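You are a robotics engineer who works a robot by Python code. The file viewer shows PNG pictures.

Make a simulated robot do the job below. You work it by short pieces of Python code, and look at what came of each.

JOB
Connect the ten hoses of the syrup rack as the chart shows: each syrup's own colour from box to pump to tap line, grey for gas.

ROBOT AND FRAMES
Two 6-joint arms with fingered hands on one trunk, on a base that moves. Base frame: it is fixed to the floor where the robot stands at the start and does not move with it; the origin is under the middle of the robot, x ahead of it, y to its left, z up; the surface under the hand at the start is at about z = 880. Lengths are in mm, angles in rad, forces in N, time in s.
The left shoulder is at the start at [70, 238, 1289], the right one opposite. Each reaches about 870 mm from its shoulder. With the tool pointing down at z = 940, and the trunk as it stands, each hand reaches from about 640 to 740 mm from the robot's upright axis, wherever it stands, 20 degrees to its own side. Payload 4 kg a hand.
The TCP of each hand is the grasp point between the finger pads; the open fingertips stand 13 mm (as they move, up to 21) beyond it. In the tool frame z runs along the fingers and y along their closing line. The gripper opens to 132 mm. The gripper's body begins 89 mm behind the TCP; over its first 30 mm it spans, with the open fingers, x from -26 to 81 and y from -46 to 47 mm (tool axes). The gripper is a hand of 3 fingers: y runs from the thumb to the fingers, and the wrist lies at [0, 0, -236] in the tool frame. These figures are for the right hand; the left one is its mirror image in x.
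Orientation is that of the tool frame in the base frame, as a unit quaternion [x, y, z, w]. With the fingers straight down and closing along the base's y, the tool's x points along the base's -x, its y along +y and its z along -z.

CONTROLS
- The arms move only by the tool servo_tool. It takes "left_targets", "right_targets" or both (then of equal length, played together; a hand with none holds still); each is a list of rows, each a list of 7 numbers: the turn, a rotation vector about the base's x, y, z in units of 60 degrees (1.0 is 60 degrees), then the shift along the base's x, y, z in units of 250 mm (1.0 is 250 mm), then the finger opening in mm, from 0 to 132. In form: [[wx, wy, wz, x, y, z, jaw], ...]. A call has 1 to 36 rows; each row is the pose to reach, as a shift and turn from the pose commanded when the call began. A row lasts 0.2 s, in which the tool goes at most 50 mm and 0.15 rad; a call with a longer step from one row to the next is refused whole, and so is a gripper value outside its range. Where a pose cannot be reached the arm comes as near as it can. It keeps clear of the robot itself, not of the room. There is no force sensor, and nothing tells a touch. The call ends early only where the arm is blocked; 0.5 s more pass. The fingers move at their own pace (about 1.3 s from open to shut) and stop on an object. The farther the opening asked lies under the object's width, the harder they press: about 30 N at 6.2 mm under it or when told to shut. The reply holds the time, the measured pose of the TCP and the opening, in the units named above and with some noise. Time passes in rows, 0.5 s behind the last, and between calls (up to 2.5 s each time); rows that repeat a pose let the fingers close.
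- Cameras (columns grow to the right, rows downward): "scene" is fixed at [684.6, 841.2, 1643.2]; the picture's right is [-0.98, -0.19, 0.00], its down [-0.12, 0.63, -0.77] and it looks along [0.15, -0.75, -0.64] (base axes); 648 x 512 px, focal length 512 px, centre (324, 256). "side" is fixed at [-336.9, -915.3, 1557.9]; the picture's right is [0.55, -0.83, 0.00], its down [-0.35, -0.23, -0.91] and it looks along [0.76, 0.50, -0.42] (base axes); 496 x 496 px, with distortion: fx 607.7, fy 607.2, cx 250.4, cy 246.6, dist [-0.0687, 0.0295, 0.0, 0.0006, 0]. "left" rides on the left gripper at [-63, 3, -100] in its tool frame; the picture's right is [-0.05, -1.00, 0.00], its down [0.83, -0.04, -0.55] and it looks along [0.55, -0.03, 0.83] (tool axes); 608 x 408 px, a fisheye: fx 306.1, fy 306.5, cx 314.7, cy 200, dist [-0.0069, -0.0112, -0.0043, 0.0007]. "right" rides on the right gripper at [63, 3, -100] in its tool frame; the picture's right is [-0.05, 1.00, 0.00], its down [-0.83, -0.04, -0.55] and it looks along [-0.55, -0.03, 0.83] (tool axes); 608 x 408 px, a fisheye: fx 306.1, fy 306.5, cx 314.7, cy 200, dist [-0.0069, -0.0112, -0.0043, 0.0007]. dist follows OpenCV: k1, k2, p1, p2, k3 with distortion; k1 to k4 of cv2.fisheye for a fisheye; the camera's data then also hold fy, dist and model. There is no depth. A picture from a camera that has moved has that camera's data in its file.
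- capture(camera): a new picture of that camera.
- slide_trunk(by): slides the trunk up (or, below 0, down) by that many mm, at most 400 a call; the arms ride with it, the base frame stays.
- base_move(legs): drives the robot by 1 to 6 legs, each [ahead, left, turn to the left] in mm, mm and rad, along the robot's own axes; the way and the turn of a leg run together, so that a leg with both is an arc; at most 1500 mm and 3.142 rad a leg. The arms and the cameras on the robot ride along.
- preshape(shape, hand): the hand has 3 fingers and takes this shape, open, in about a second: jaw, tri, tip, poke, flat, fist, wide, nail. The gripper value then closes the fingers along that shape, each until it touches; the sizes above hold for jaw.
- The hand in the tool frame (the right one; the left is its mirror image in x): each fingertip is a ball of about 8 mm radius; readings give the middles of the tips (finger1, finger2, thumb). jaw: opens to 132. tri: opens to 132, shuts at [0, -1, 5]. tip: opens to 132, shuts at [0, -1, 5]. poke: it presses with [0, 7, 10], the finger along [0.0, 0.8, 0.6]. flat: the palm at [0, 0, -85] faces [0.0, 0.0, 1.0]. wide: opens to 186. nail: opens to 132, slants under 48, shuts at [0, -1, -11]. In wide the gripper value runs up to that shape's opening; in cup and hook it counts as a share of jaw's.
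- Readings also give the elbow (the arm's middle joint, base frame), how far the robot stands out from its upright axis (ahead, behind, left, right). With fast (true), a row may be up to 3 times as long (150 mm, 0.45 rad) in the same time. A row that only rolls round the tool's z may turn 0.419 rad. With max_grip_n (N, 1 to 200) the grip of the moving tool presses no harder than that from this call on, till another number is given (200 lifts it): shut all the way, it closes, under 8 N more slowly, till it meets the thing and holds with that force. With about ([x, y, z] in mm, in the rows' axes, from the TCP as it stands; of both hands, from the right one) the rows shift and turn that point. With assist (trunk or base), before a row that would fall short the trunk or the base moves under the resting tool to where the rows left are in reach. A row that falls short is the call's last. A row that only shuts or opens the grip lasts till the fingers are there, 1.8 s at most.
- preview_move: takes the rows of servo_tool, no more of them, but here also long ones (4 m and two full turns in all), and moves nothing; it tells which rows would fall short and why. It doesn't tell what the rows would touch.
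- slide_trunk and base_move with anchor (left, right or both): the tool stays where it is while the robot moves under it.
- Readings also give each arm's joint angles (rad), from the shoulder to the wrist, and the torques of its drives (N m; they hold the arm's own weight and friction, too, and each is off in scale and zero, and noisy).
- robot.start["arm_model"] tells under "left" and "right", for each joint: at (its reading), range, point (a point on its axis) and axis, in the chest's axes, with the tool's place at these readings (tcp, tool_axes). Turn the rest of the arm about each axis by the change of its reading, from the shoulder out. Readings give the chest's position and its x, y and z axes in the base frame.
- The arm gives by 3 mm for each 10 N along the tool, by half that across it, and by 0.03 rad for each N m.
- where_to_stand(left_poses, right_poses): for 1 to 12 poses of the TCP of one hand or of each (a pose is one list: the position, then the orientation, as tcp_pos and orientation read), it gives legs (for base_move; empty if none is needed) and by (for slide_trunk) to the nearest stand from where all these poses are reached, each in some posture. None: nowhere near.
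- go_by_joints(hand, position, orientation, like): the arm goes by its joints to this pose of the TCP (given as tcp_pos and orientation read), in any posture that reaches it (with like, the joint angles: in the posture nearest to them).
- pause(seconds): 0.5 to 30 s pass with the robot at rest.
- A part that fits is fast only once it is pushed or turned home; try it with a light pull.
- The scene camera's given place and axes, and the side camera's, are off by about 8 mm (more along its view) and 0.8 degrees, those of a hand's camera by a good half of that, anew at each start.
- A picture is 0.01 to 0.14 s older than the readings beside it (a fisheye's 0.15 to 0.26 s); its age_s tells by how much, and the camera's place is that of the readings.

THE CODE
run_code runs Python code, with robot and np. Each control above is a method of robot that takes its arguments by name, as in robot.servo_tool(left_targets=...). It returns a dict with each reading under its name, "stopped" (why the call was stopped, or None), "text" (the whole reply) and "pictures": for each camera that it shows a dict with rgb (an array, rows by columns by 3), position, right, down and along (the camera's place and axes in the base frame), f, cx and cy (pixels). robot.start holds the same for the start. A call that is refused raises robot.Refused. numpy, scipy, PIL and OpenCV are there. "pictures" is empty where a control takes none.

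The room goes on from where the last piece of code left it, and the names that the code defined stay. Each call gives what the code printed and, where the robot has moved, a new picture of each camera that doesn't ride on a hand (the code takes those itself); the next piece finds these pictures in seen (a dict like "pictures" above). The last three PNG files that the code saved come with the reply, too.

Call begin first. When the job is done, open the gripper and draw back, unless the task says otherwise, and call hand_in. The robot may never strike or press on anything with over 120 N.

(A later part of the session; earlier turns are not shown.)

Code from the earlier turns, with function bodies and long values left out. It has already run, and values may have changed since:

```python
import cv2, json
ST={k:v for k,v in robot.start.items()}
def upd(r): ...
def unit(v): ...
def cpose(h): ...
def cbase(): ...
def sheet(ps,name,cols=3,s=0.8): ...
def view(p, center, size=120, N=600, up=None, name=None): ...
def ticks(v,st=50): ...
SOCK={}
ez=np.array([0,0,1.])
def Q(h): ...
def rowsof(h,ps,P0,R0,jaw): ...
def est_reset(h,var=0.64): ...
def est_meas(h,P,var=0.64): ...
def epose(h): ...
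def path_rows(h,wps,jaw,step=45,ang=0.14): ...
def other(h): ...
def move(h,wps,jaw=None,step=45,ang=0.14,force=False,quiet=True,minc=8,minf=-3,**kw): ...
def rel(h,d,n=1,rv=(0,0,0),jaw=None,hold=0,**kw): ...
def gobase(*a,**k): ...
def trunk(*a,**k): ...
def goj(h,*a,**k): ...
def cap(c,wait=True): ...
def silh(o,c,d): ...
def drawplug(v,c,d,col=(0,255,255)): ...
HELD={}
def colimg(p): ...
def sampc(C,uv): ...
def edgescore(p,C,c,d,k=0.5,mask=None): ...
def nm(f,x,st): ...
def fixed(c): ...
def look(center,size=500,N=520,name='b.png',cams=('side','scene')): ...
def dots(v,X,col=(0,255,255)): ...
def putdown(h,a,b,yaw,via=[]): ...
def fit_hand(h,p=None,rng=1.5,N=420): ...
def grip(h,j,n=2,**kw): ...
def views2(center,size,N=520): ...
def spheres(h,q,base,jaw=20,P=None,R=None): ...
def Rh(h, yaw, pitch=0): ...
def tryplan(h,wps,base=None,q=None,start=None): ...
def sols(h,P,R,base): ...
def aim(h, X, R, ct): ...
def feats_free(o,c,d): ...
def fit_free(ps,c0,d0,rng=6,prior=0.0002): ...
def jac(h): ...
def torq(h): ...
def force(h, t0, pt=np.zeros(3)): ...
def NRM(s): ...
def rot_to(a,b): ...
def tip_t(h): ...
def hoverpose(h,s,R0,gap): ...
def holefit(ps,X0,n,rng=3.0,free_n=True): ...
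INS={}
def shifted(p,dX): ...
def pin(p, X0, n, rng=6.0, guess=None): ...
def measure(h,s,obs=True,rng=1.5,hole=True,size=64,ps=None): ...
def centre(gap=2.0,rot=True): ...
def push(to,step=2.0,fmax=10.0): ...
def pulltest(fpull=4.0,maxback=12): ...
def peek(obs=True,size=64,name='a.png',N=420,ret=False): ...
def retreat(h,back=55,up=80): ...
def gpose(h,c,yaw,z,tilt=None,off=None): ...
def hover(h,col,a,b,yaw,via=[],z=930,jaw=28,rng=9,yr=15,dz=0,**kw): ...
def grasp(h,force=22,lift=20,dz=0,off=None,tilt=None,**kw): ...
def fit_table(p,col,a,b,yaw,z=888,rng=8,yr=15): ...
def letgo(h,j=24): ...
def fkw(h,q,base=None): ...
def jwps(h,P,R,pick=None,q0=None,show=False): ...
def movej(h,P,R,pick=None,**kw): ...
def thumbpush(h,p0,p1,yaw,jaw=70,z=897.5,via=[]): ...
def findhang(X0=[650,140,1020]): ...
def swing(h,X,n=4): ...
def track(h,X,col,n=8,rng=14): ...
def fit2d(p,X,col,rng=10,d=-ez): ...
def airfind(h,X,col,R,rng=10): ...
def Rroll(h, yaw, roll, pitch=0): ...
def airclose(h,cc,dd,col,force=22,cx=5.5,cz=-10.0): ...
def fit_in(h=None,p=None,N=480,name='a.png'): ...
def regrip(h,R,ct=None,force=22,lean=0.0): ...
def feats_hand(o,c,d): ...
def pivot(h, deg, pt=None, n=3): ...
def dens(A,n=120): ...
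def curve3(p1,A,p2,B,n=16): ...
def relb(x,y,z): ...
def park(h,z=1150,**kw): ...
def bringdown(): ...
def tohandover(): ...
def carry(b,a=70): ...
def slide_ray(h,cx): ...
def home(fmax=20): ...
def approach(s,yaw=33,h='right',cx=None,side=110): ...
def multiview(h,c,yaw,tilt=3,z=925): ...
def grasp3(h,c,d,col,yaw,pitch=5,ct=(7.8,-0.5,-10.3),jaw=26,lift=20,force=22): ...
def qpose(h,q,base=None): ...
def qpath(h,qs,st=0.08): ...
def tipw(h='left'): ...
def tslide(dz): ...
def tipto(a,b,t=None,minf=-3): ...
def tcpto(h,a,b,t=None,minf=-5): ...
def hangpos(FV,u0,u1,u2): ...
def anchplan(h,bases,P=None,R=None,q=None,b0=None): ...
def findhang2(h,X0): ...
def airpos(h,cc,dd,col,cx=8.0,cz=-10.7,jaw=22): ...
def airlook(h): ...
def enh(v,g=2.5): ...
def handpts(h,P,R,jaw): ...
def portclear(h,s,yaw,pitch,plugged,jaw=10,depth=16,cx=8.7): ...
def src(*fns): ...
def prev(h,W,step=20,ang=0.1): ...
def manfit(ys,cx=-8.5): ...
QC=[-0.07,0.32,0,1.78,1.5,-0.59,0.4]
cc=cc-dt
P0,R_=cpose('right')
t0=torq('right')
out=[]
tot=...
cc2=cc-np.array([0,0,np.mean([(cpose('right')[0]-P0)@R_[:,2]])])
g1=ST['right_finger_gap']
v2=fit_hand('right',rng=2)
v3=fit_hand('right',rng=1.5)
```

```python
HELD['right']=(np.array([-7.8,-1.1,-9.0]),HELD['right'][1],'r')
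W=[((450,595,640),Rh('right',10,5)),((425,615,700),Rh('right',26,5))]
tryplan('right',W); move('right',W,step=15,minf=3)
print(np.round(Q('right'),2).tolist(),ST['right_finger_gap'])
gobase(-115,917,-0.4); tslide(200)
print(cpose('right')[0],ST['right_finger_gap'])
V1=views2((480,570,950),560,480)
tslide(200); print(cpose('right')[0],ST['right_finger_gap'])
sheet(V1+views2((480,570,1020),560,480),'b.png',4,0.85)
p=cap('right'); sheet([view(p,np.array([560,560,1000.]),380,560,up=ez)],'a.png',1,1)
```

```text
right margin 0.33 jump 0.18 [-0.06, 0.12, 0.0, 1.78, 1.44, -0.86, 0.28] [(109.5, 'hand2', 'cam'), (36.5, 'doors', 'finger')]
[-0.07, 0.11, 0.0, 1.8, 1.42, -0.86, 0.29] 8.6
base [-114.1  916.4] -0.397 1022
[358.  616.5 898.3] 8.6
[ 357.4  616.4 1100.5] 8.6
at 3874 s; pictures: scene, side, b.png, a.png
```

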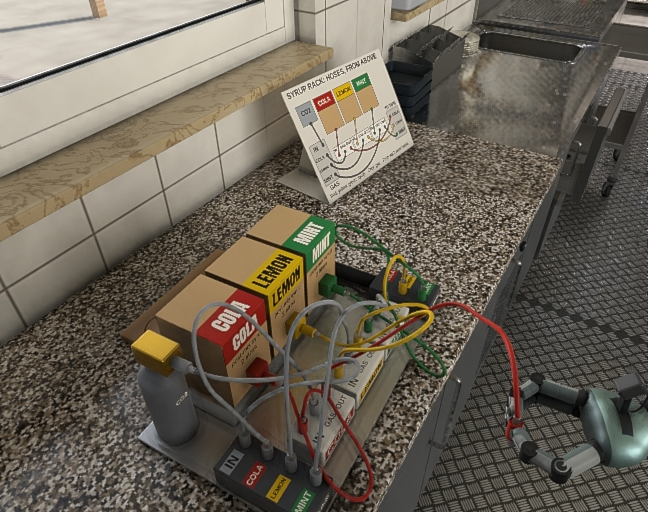

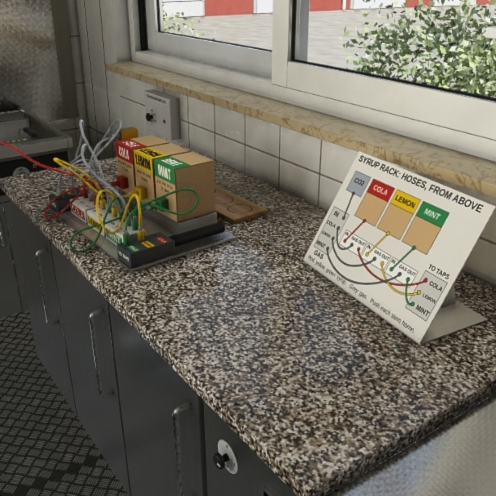

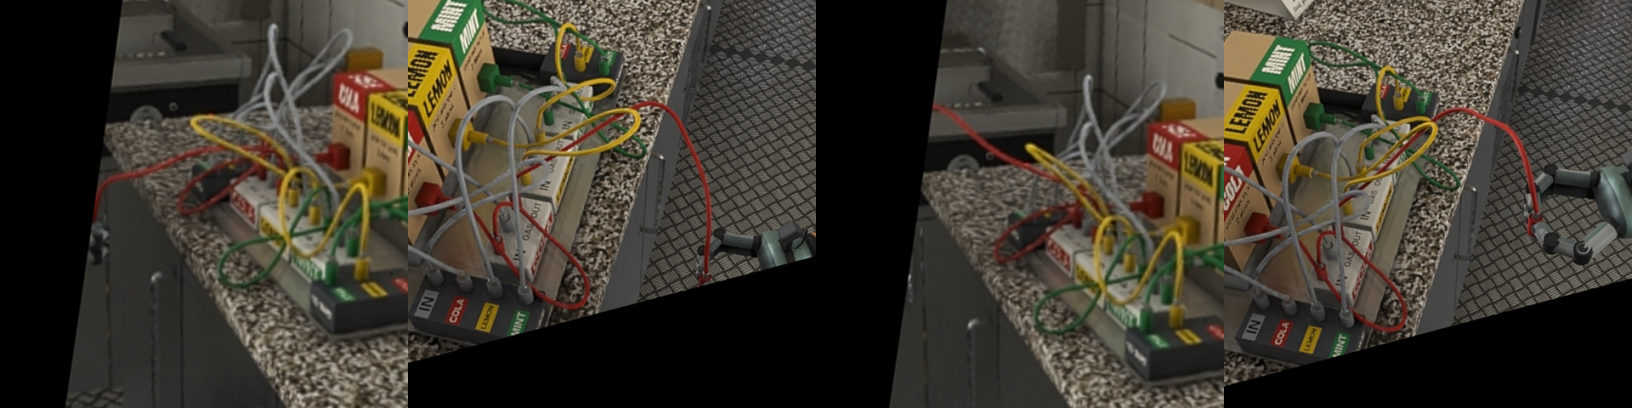

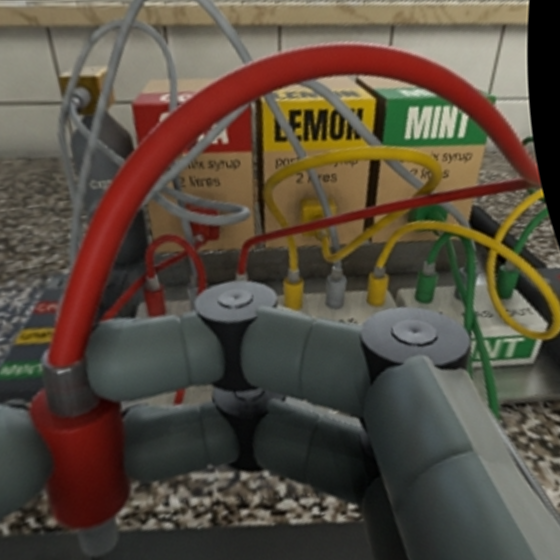

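```python
W=qpath('right',[QC]); move('right',W,step=15); tslide(15); print(cpose('right')[0])
for bb in([-125,670,-0.075],[-120,440,0.25]):
    gobase(*bb); print(cpose('right')[0],ST['right_finger_gap'])
sheet(views2((560,450,1060),520,520),'b.png',2,1)
p=cap('right'); sheet([view(p,np.array([600,520,1020.]),380,560,up=ez),cv2.resize(fit_hand('right')['rgb'],(560,560))],'a.png',2,1)
```

```text
[ 353.   512.4 1118. ]
base [-125.4  665.5] -0.084 1437
[ 444.   424.8 1117. ] 8.5
base [-116.1  438.3] 0.257 1435
[ 495.9  402.4 1116.9] 8.5
right held c [-7.5 -0.9 -9.1] yaw -3.9 pitch 3.0 shift [-0.3  0.2  0.   0.7] score 0.58 y [10.4, 12.1, -14.0]
at 3885 s; pictures: scene, side, b.png, a.png
```

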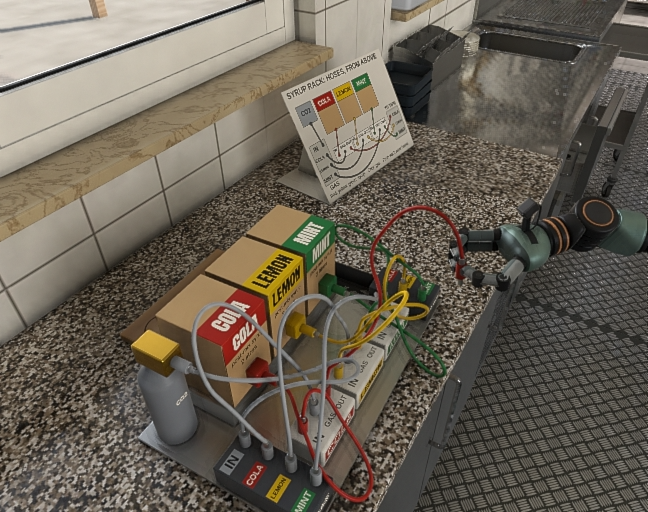

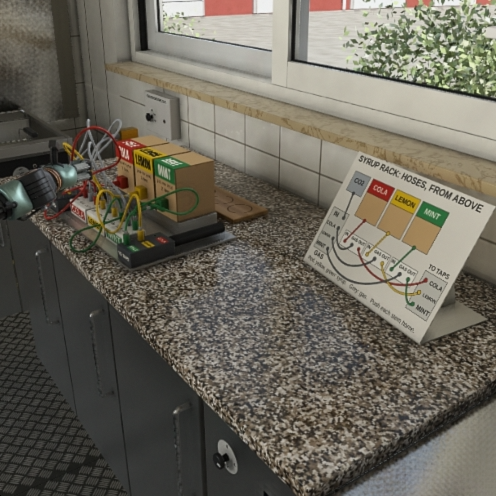

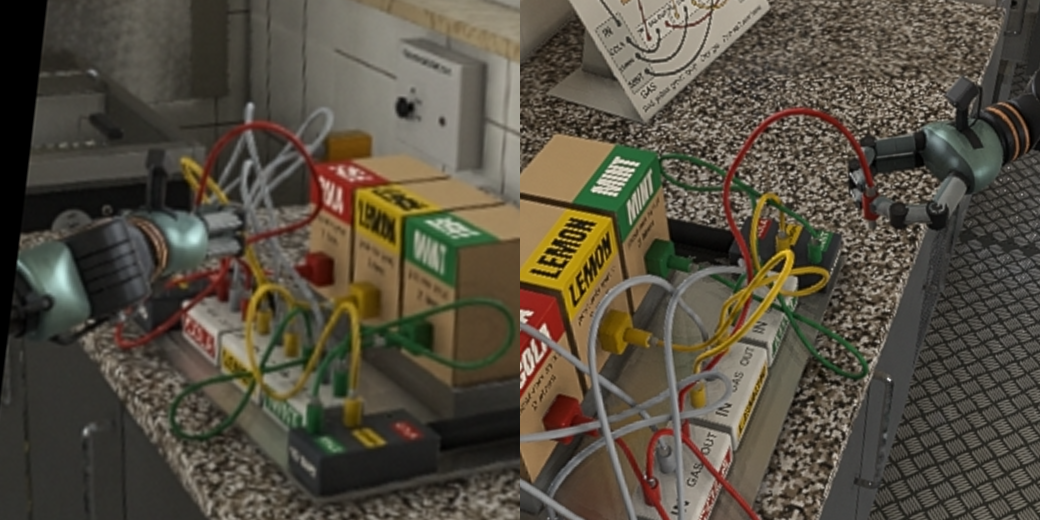

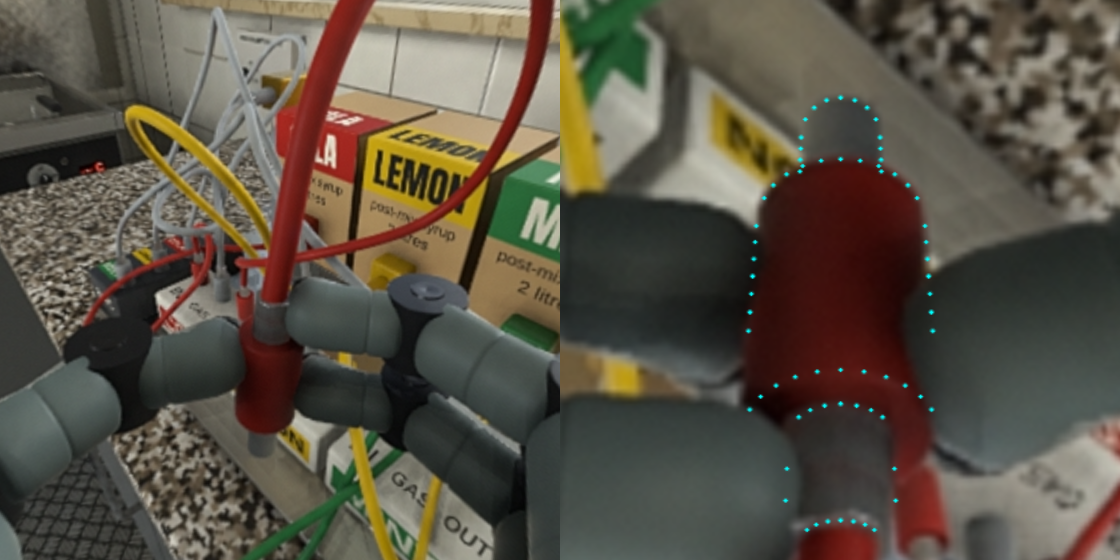

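```python
for bb in([-50,200,0.575],[70,-20,0.9]):
    gobase(*bb); print(cpose('right')[0],ST['right_finger_gap'])
sheet(views2((610,400,1060),520,520),'b.png',2,1)
p=cap('right'); sheet([view(p,np.array([620,450,1020.]),380,560,up=ez),cv2.resize(fit_hand('right')['rgb'],(560,560))],'a.png',2,1)
PH,RH=hoverpose('right','tC',Rh('right',122,5),12); print(PH,RH[:,2]*100)
for yaw in(118,122,126): portclear('right','tC',yaw,3,['mO','mG','tM','tL'],cx=7.5)
for bb in([125,-30,0.9,1310],[125,-10,0.9,1310],[125,-10,0.9,1340]): sols('right',PH-[0,0,30],RH,bb)
```

```text
base [-52.9 196.7] 0.575 1436
[ 542.5  358.2 1117.7] 8.5
base [ 68.3 -19.8] 0.9 1435
[ 585.9  324.3 1116.2] 8.2
right held c [-7.5 -0.8 -9.1] yaw -4.6 pitch 2.8 shift [-0.   0.2 -0.7  0.2] score 0.62 y [10.4, 12.1, -14.0]
[649.2 310.5 977.6] [-52.5  85.   -4.9]
right tC 118 3 {'tL': (3.9, 't'), 'taps': (-0.1, 'f')}
right tC 122 3 {'tL': (6.3, 't'), 'taps': (-0.1, 'f')}
right tC 126 3 {'tL': (8.6, 't'), 'taps': (-0.1, 'f')}
right [0.4, 0.35, 0.0, 0.94, 1.88, -1.43, -0.27] 0.58 [(17.0, 'counter', 'fore'), (0.3, 'taps', 'finger')]
right [0.4, 0.35, 0.0, 0.94, -1.26, 1.43, 2.88] 0.13 [(17.0, 'counter', 'fore'), (0.3, 'taps', 'finger')]
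right [0.35, 0.39, 0.0, 1.0, 1.92, -1.43, -0.26] 0.58 [(17.0, 'counter', 'fore'), (0.3, 'taps', 'finger')]
right [0.35, 0.39, 0.0, 1.0, -1.22, 1.43, 2.89] 0.12 [(17.0, 'counter', 'fore'), (0.3, 'taps', 'finger')]
right [0.4, 0.36, 0.0, 0.84, 1.9, -1.46, -0.37] 0.54 [(17.1, 'counter', 'fore'), (0.3, 'taps', 'finger')]
right [0.4, 0.36, 0.0, 0.84, -1.24, 1.46, 2.77] 0.23 [(17.1, 'counter', 'fore'), (0.3, 'taps', 'finger')]
at 3891 s; pictures: scene, side, b.png, a.png
```

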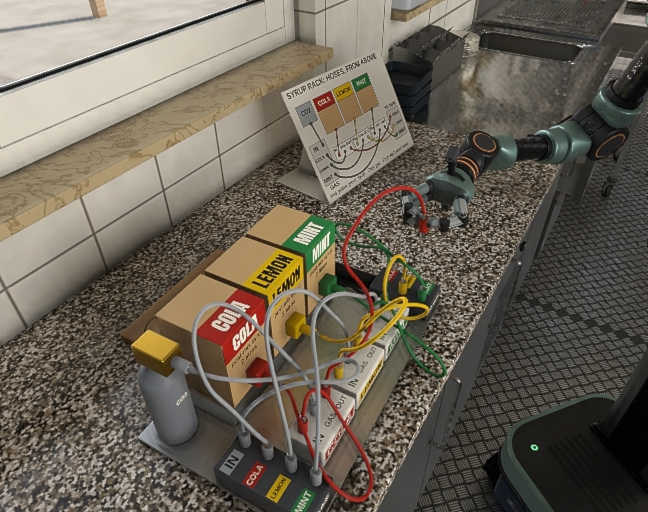

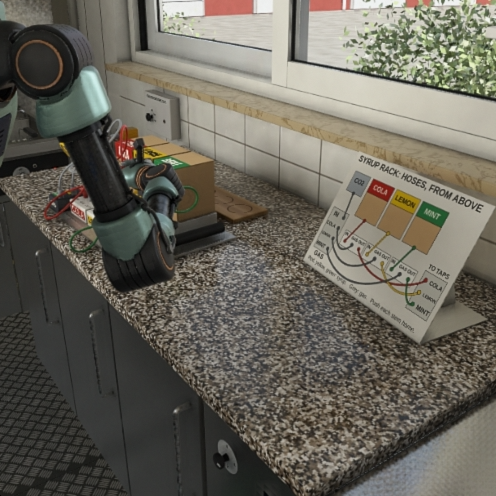

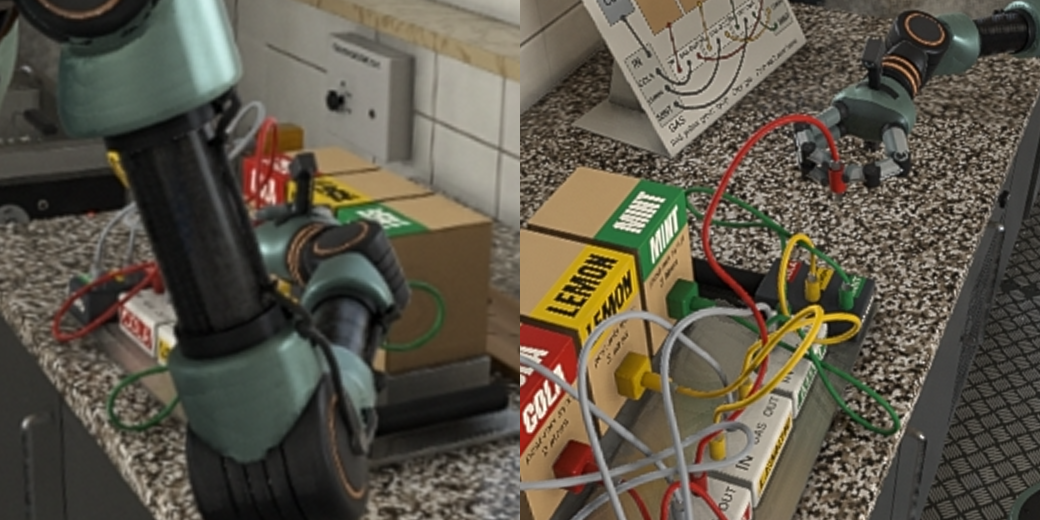

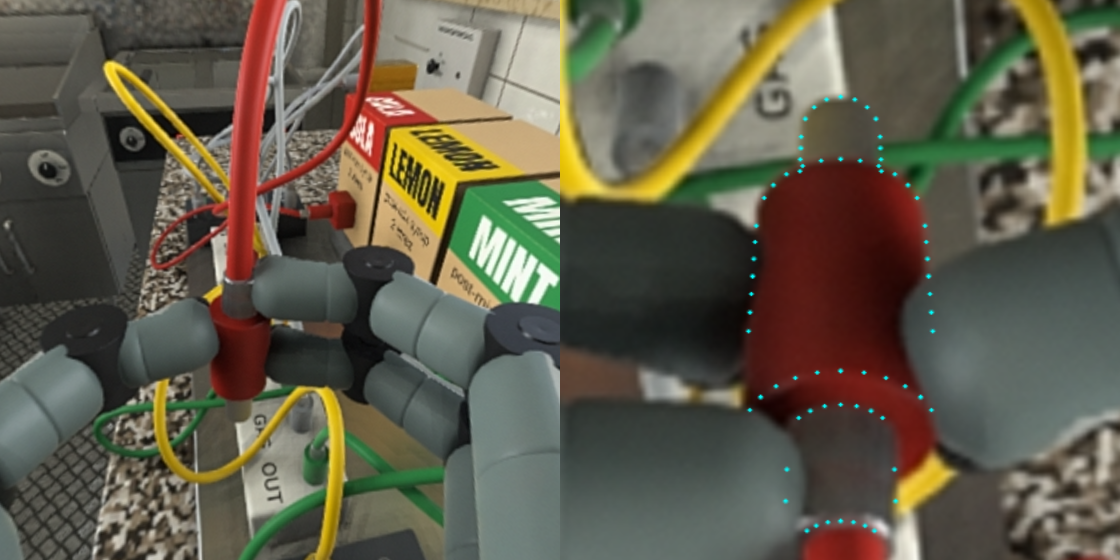

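```python
gobase(125,-20,0.9); print(cpose('right')[0])
W=[((668,250,1116),Rh('right',118,4))]; tryplan('right',W); move('right',W,step=12,ang=0.07)
print(ST['right_finger_gap']); V1=views2((660,330,1060),420,480)
tslide(-60); p1=cap('right'); tslide(1312-cbase()[3])
print(cpose('right')[0],ST['right_finger_gap'])
sheet([V1[1],views2((660,330,1030),420,480)[1]],'b.png',2,1)
p=cap('right'); sheet([view(p1,np.array([660,320,1000.]),260,480,up=ez),view(p,np.array([660,320,990.]),260,480,up=ez),cv2.resize(fit_hand('right')['rgb'],(480,480))],'a.png',3,1)
```

```text
base [124.2 -19.4] 0.901 1435
[ 642.2  323.5 1116.9]
right margin 0.7 jump 0.29 [0.18, 0.58, 0.0, 1.29, 2.08, -1.31, -0.05] [(171.8, 'boxes', 'cam'), (70.2, 'boxes', 'finger')]
8.2
[667.7 249.8 991.4] 8.2
right held c [-7.4 -0.9 -9.3] yaw -4.1 pitch 1.9 shift [-0.1 -0.2  0.5  0.9] score 0.6 y [10.4, 12.1, -14.0]
at 3901 s; pictures: scene, side, b.png, a.png
```

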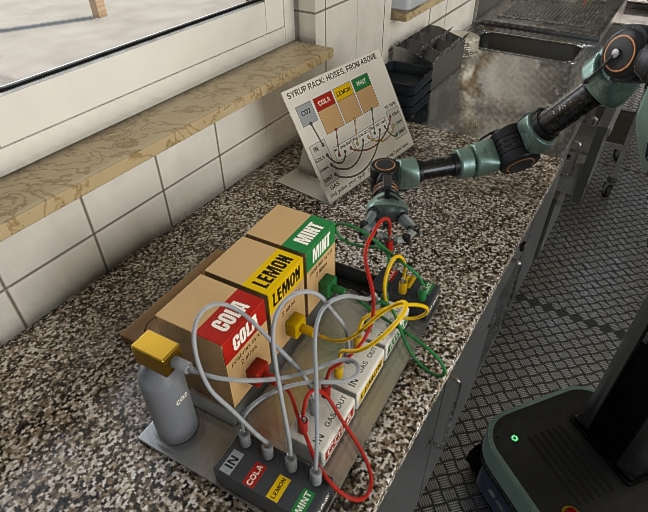

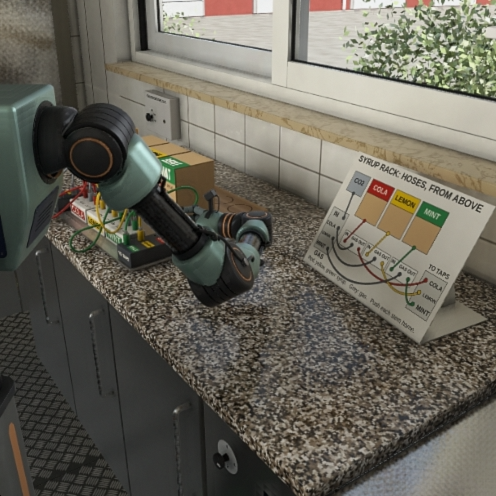

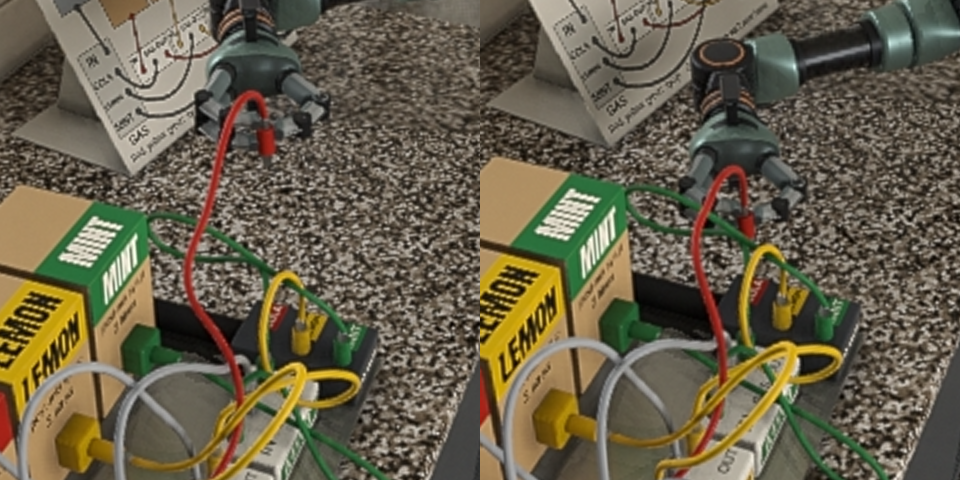

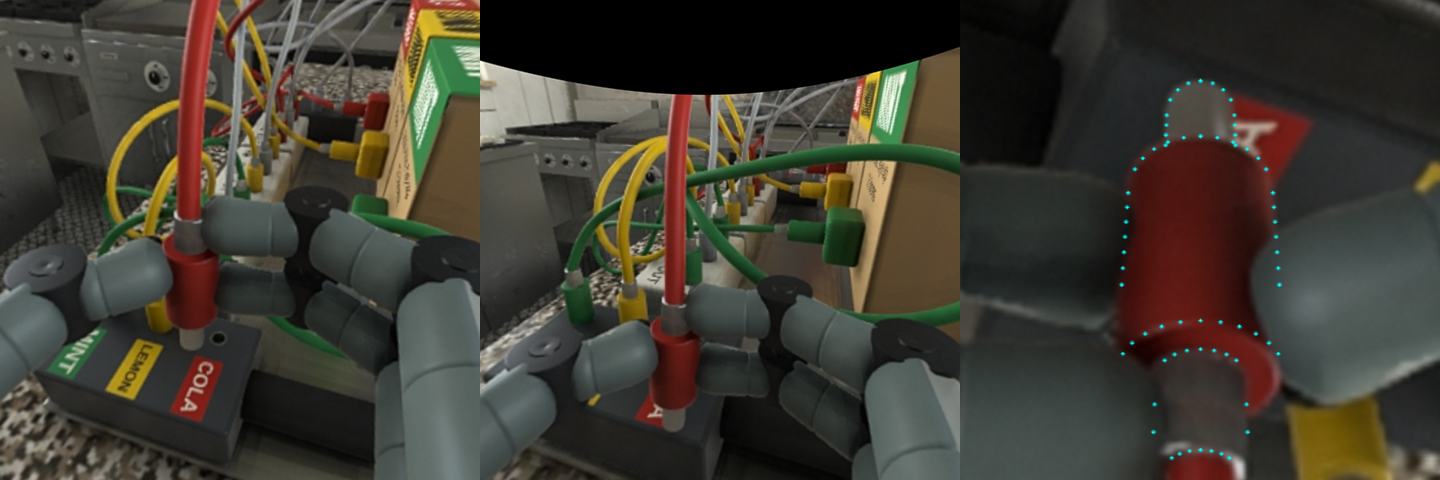

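```python
HELD['right']=(np.array([-7.5,-0.9,-9.2]),unit(np.array([-1,-0.072,0.052])),'r')
PH,RH=hoverpose('right','tC',Rh('right',122,4),12)
W=[(PH-RH[:,2]*45*[1,1,0]+[0,0,2],RH),(PH,RH)]; tryplan('right',W)
move('right',W,step=8,ang=0.06)
print(ST['right_finger_gap'])
measure('right','tC',obs=False)
p=cap('right')
sheet([ticks(enh(view(p,SOCK['tC']+[0,0,10],64,480,up=ez))),view(p,SOCK['tC']+[0,0,40],220,480,up=ez)],'b.png',2,1)
```

```text
right margin 0.56 jump 0.23 [0.35, 0.4, 0.0, 1.1, 1.91, -1.4, -0.15] [(47.7, 'counter', 'fore'), (29.9, 'taps', 'finger')]
8.2
pins [([3.7, -0.3, -1.4], np.float64(0.92))]
tip-hole [ 3.6 -0.3  9.9] axis err deg [ 0.1 -0.3  0. ] c_t [-7.5 -0.9 -9.2] d_t [-99.6  -7.2   5.2]
at 3905 s; pictures: scene, side, a.png, b.png
```

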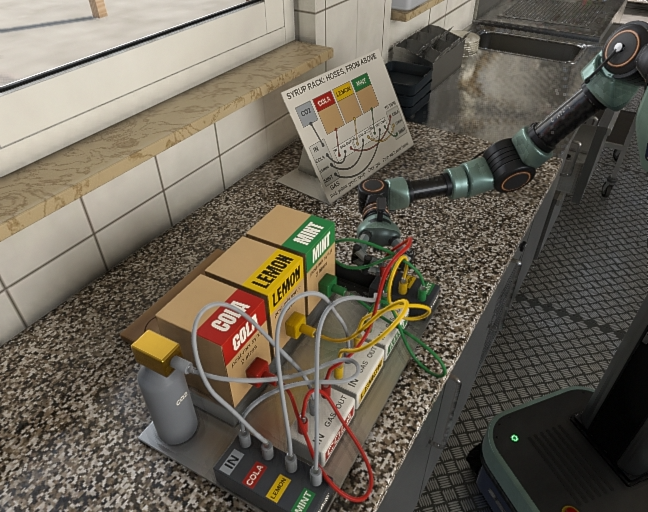

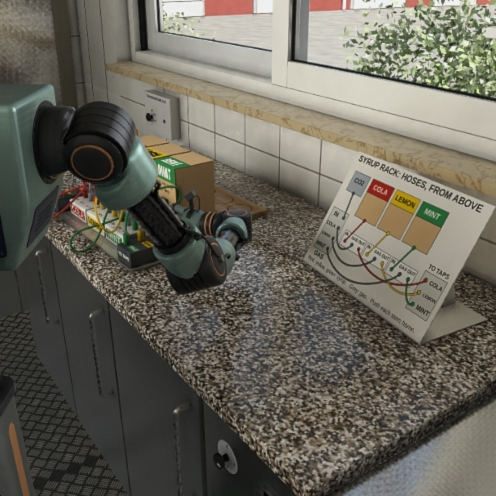

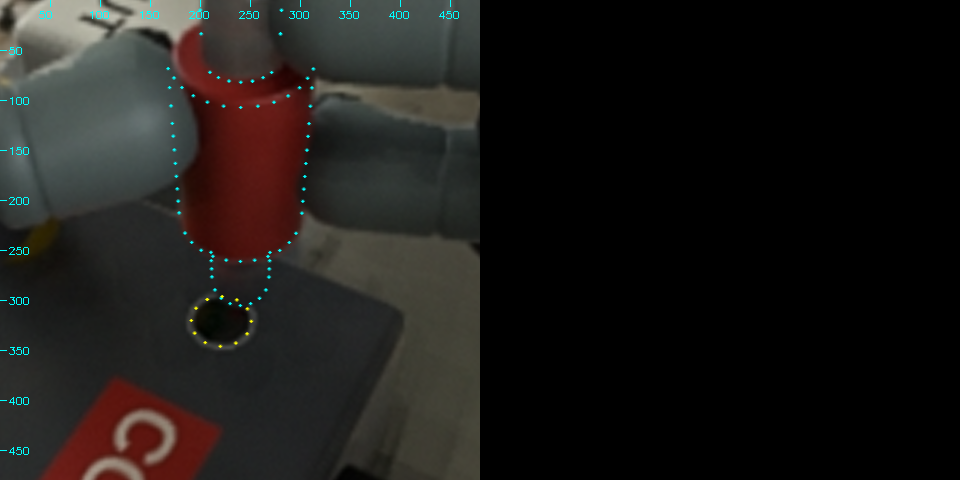

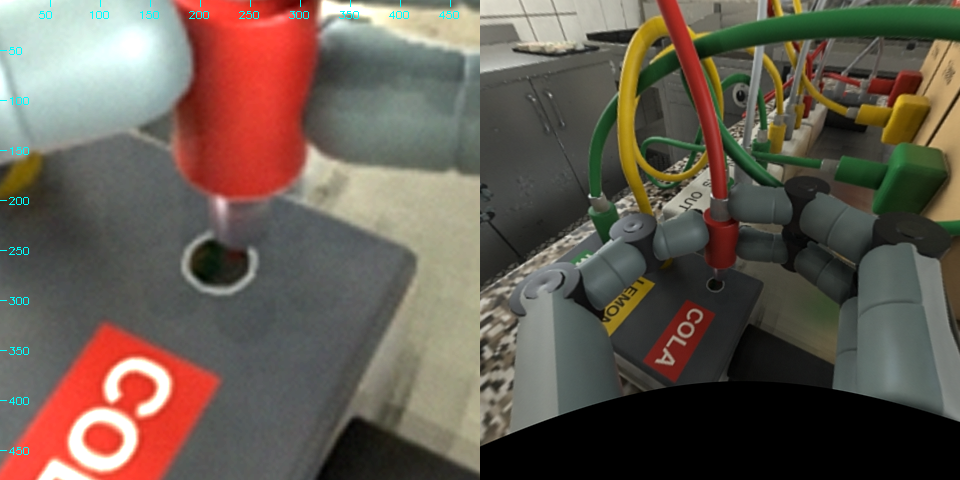

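```python
centre(7); measure('right','tC',obs=False); centre(3); measure('right','tC',obs=False,hole=False); p=cap('right')
sheet([ticks(enh(view(p,SOCK['tC']+[0,0,5],40,480,up=ez),3))],'b.png',1,1)
```

```text
pins [([4.1, -0.4, -1.5], np.float64(0.88))]
tip-hole [0.5 0.2 6.9] axis err deg [0.2 0.4 0. ] c_t [-7.5 -0.9 -9.2] d_t [-99.6  -7.2   5.2]
tip-hole [-0.1  0.   3. ] axis err deg [-0.2  0.   0. ] c_t [-7.5 -0.9 -9.2] d_t [-99.6  -7.2   5.2]
at 3909 s; pictures: scene, side, a.png, b.png
```

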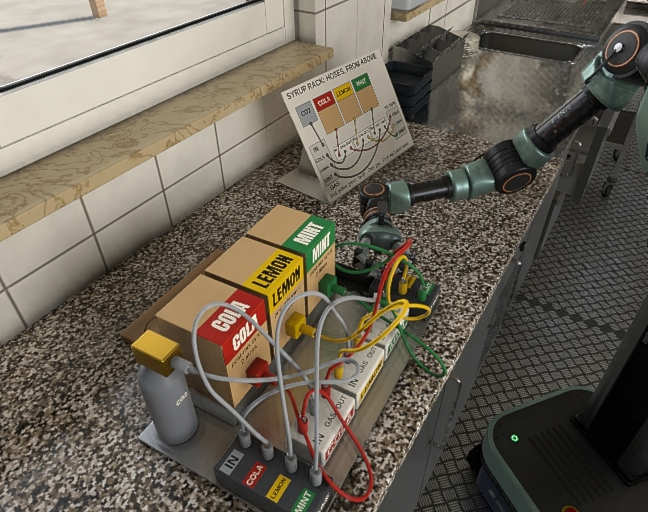

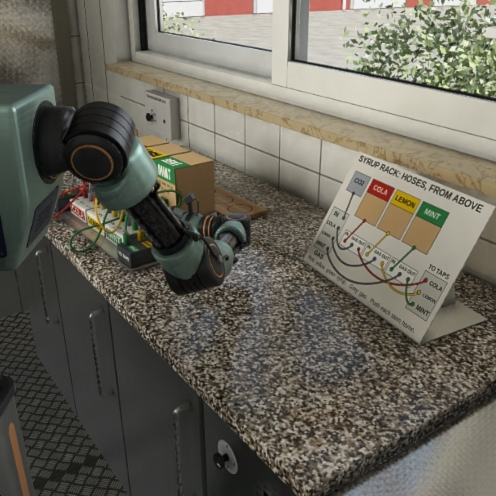

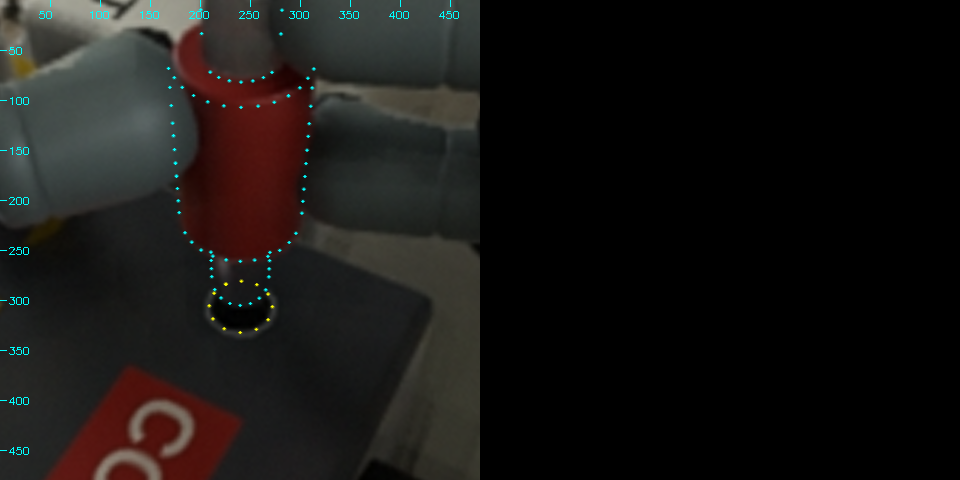

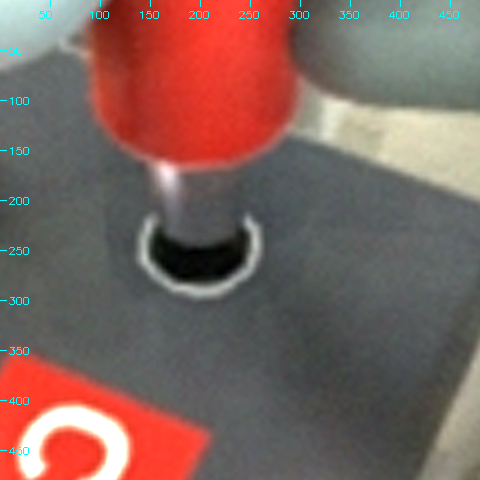

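```python
push(12,1.5,7); v=fit_in(name=None); p=cap('right'); sheet([v,enh(view(p,SOCK['tC']+[0,0,12],64,480,up=ez),2.5)],'a.png',2,1); print(ST['right_finger_gap'])
```

```text
-1.5/-1.7 F0.1 lat[0, 0, 0] | 0.0/-0.2 F0.1 lat[0, 0, 0] | 1.5/1.0 F0.1 lat[0, 0, 0] | 3.0/2.6 F0.3 lat[0, 0, 0] | 4.5/4.0 F1.3 lat[-1, 1, 0] | 6.0/4.6 F2.4 lat[-1, 1, 0] | 7.5/6.8 F3.6 lat[-1, 0, 0] | 9.0/6.1 F5.0 lat[-1, 1, 0] | 10.5/8.3 F3.4 lat[-1, 0, 0] | 12.0/9.7 F3.5 lat[-1, 0, 0]
depth 11.3 lean away 3.9 left -0.1 off 0.1 -0.4 score 0.66 c_t [-8.6 -0.9 -8. ] d_t [-99.7  -7.7  -1.8]
8.1
at 3915 s; pictures: scene, side, a.png
```

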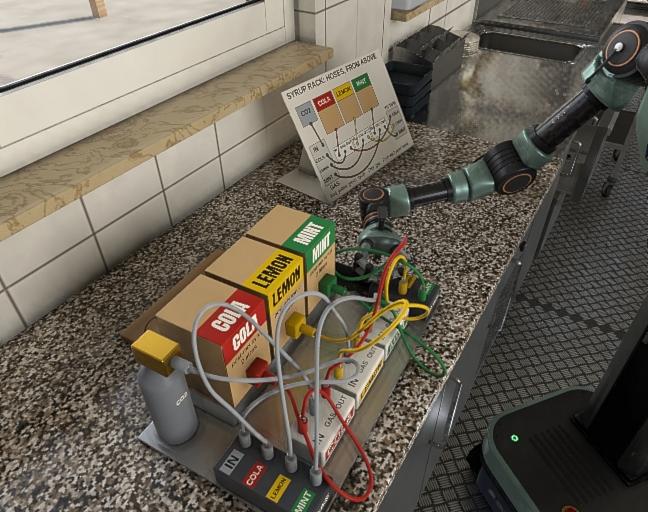

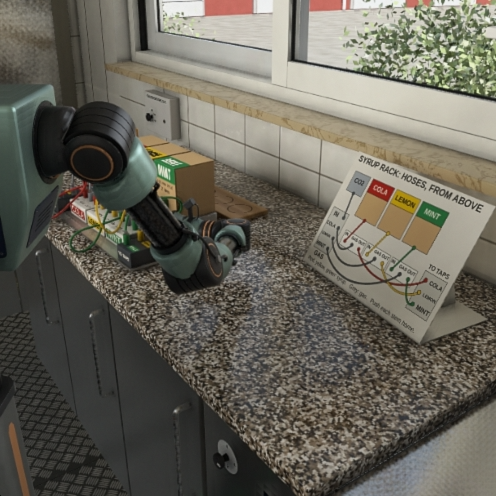

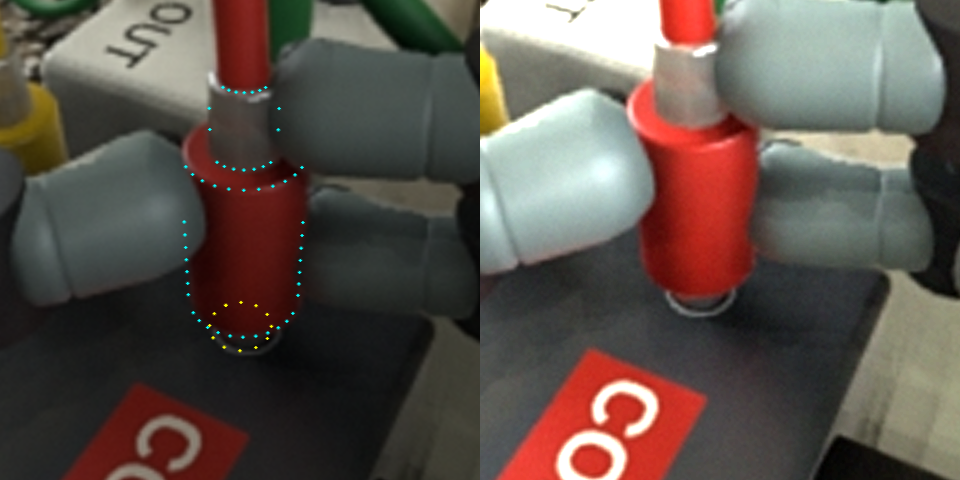

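```python
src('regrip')
rel('right',[0,0,2]); regrip('right',Rh('right',122,6),ct=(-9,-1,-10.5)); print(ST['right_finger_gap'],ST['right_fingertips'])
```

```text
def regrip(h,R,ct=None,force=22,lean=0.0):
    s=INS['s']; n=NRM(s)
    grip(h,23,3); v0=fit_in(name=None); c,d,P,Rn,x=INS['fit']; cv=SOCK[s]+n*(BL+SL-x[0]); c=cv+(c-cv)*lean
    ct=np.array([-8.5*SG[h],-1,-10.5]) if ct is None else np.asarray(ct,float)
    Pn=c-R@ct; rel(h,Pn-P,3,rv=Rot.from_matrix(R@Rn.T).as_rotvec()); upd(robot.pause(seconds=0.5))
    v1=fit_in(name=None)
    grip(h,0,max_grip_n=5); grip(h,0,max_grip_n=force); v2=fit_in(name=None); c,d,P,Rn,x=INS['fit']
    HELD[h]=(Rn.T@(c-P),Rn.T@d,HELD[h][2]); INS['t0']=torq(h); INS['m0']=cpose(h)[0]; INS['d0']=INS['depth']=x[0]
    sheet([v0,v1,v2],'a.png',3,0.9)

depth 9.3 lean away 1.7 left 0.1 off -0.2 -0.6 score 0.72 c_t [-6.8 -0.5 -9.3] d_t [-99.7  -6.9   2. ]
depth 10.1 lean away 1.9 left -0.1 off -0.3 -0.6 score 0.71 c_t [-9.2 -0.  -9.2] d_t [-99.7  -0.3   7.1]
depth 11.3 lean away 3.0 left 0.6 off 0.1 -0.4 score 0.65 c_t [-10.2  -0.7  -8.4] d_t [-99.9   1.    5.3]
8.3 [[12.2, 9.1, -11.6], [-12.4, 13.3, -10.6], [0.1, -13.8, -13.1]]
at 3922 s; pictures: scene, side, a.png
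```

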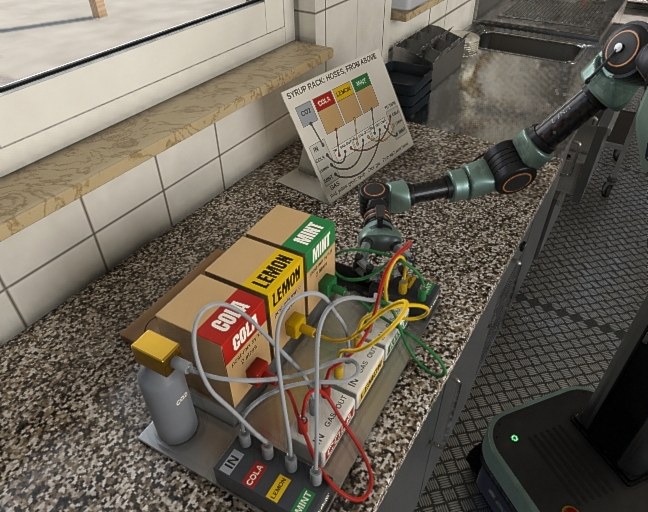

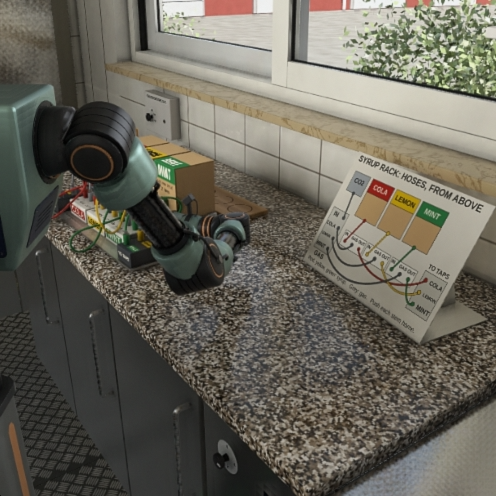

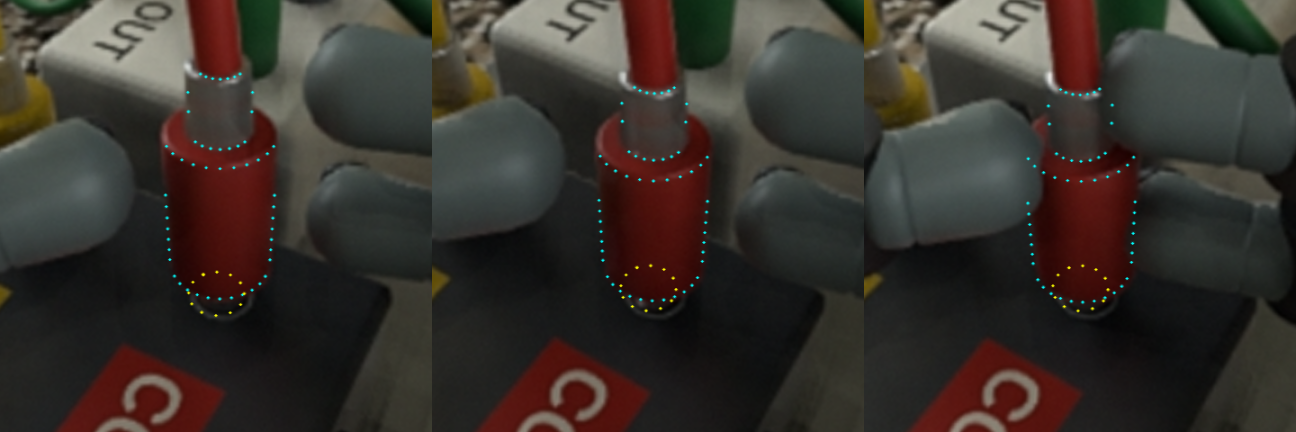

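```python
rel('right',[0,0,0.5]); regrip('right',Rh('right',122,5),ct=(-8,-1,-12.8)); print(ST['right_finger_gap'],ST['right_fingertips'])
```

```text
depth 9.1 lean away 2.8 left 0.4 off -0.1 -0.8 score 0.71 c_t [-9.3 -0.2 -9.2] d_t [-99.8   0.8   5.6]
depth 9.4 lean away 2.4 left 0.6 off -0.2 -0.6 score 0.72 c_t [ -7.3  -0.8 -11.5] d_t [-99.9   1.3   4.4]
depth 9.6 lean away 1.9 left 1.3 off -0.2 -0.6 score 0.70 c_t [ -7.5  -1.  -12.1] d_t [-99.8   2.3   5.5]
8.7 [[11.1, 7.5, -11.0], [-11.8, 12.9, -11.1], [-0.2, -14.6, -12.2]]
at 3930 s; pictures: scene, side, a.png
```

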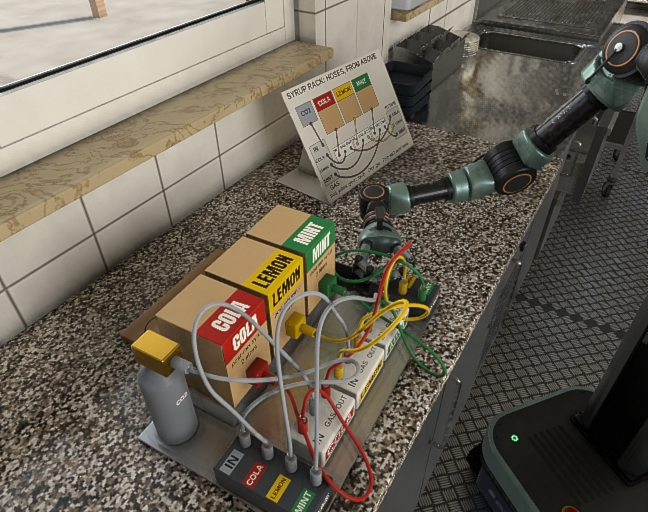

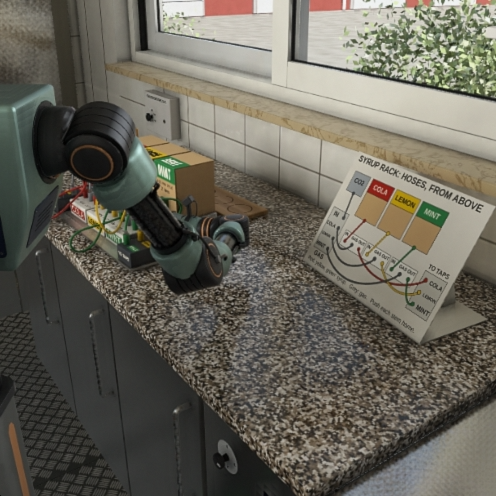

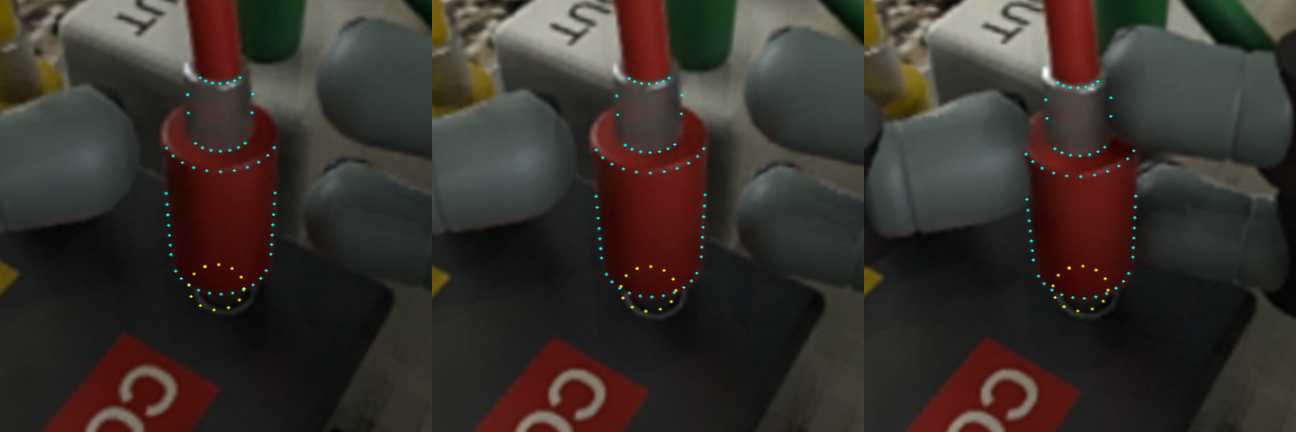

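```python
home(20); print(ST['right_finger_gap'])
```

```text
11.0/9.6 F2.1 lat[-1, 1, 0] | 12.5/10.2 F4.2 lat[-1, 1, 0] | 14.0/10.4 F5.8 lat[-2, 1, 0] | 15.5/11.4 F8.7 lat[-2, 2, 0] | 17.0/11.5 F9.9 lat[-2, 2, 0] | 18.5/11.7 F13.4 lat[-2, 3, 0] | 20.0/11.9 F14.9 lat[-1, 1, 0] | 21.5/12.2 F17.6 lat[-2, 3, 0] | 23.0/13.2 F19.6 lat[-2, 3, 0] | 24.5/13.7 F20.3 lat[-2, 1, 0]
depth 12.3 lean away 2.1 left 2.0 off -0.2 0.4 score 0.71 c_t [ -6.5  -0.7 -12.6] d_t [-99.9   2.6   4.8]
pull 22.5/14.0 F17.4 | 20.5/13.9 F13.4 | 18.5/13.7 F10.2 | 16.5/13.6 F6.4 | 14.5/12.5 F2.1 | 13.5/12.5 F3.3 | 12.5/12.4 F0.1 | 11.5/12.2 F-5.0
depth 12.2 lean away 1.0 left 0.7 off -0.2 -0.9 score 0.71 c_t [ -8.2  -0.8 -11.4] d_t [-99.7   1.6   6.9]
6.8
at 3939 s; pictures: scene, side, a.png
```

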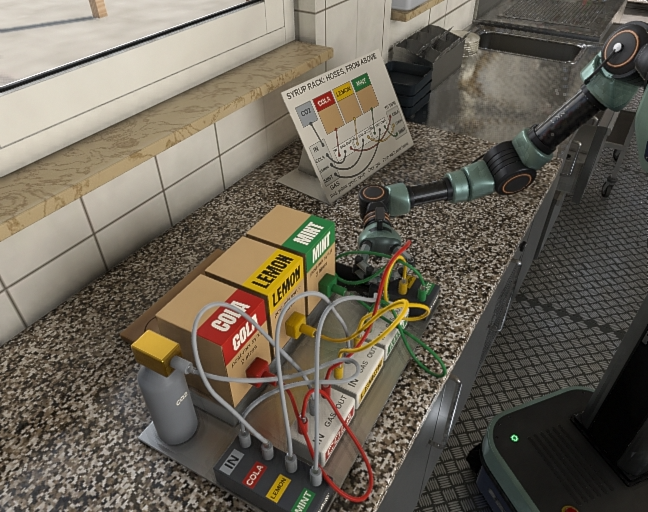

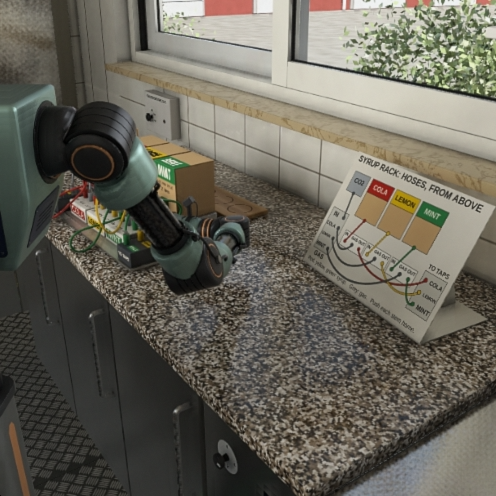

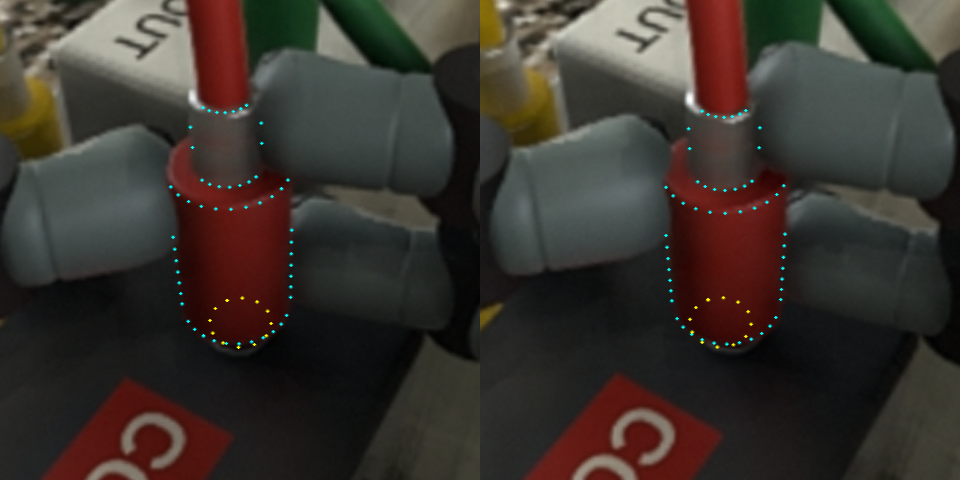

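```python
rel('right',[0,0,-1.5]); rel('right',[1.3,-1.6,0]); upd(robot.pause(seconds=0.5)); v0=fit_in(name=None)
INS['depth']=13.0
push(31,1.5,24); v1=fit_in(name=None); sheet([v0,v1],'a.png',2,1); print(ST['right_finger_gap'])
```

```text
depth 11.7 lean away 0.6 left 0.7 off -0.3 -0.9 score 0.69 c_t [ -7.6  -0.5 -11.9] d_t [-99.7   1.4   7.6]
14.5/12.3 F2.4 lat[-1, -1, 0] | 16.0/12.4 F4.6 lat[-1, 0, 0] | 17.5/12.6 F8.0 lat[0, 1, 0] | 19.0/13.7 F9.9 lat[0, 1, 0] | 20.5/14.2 F11.6 lat[0, 2, 0] | 22.0/14.1 F14.7 lat[-2, 1, 0] | 23.5/14.3 F15.6 lat[-2, 2, 0] | 25.0/19.3 F12.2 lat[-1, 1, 0] | 26.5/19.4 F13.7 lat[-2, 1, 0] | 28.0/19.5 F15.7 lat[-2, 1, 0] | 29.5/19.6 F17.7 lat[-2, 1, 0] | 31.0/19.8 F21.3 lat[-3, 2, 0]
depth 18.4 lean away 0.7 left 1.0 off -0.3 -0.5 score 0.69 c_t [ -7.3  -0.6 -11.7] d_t [-99.7   0.8   7. ]
6.8
at 3947 s; pictures: scene, side, a.png
```

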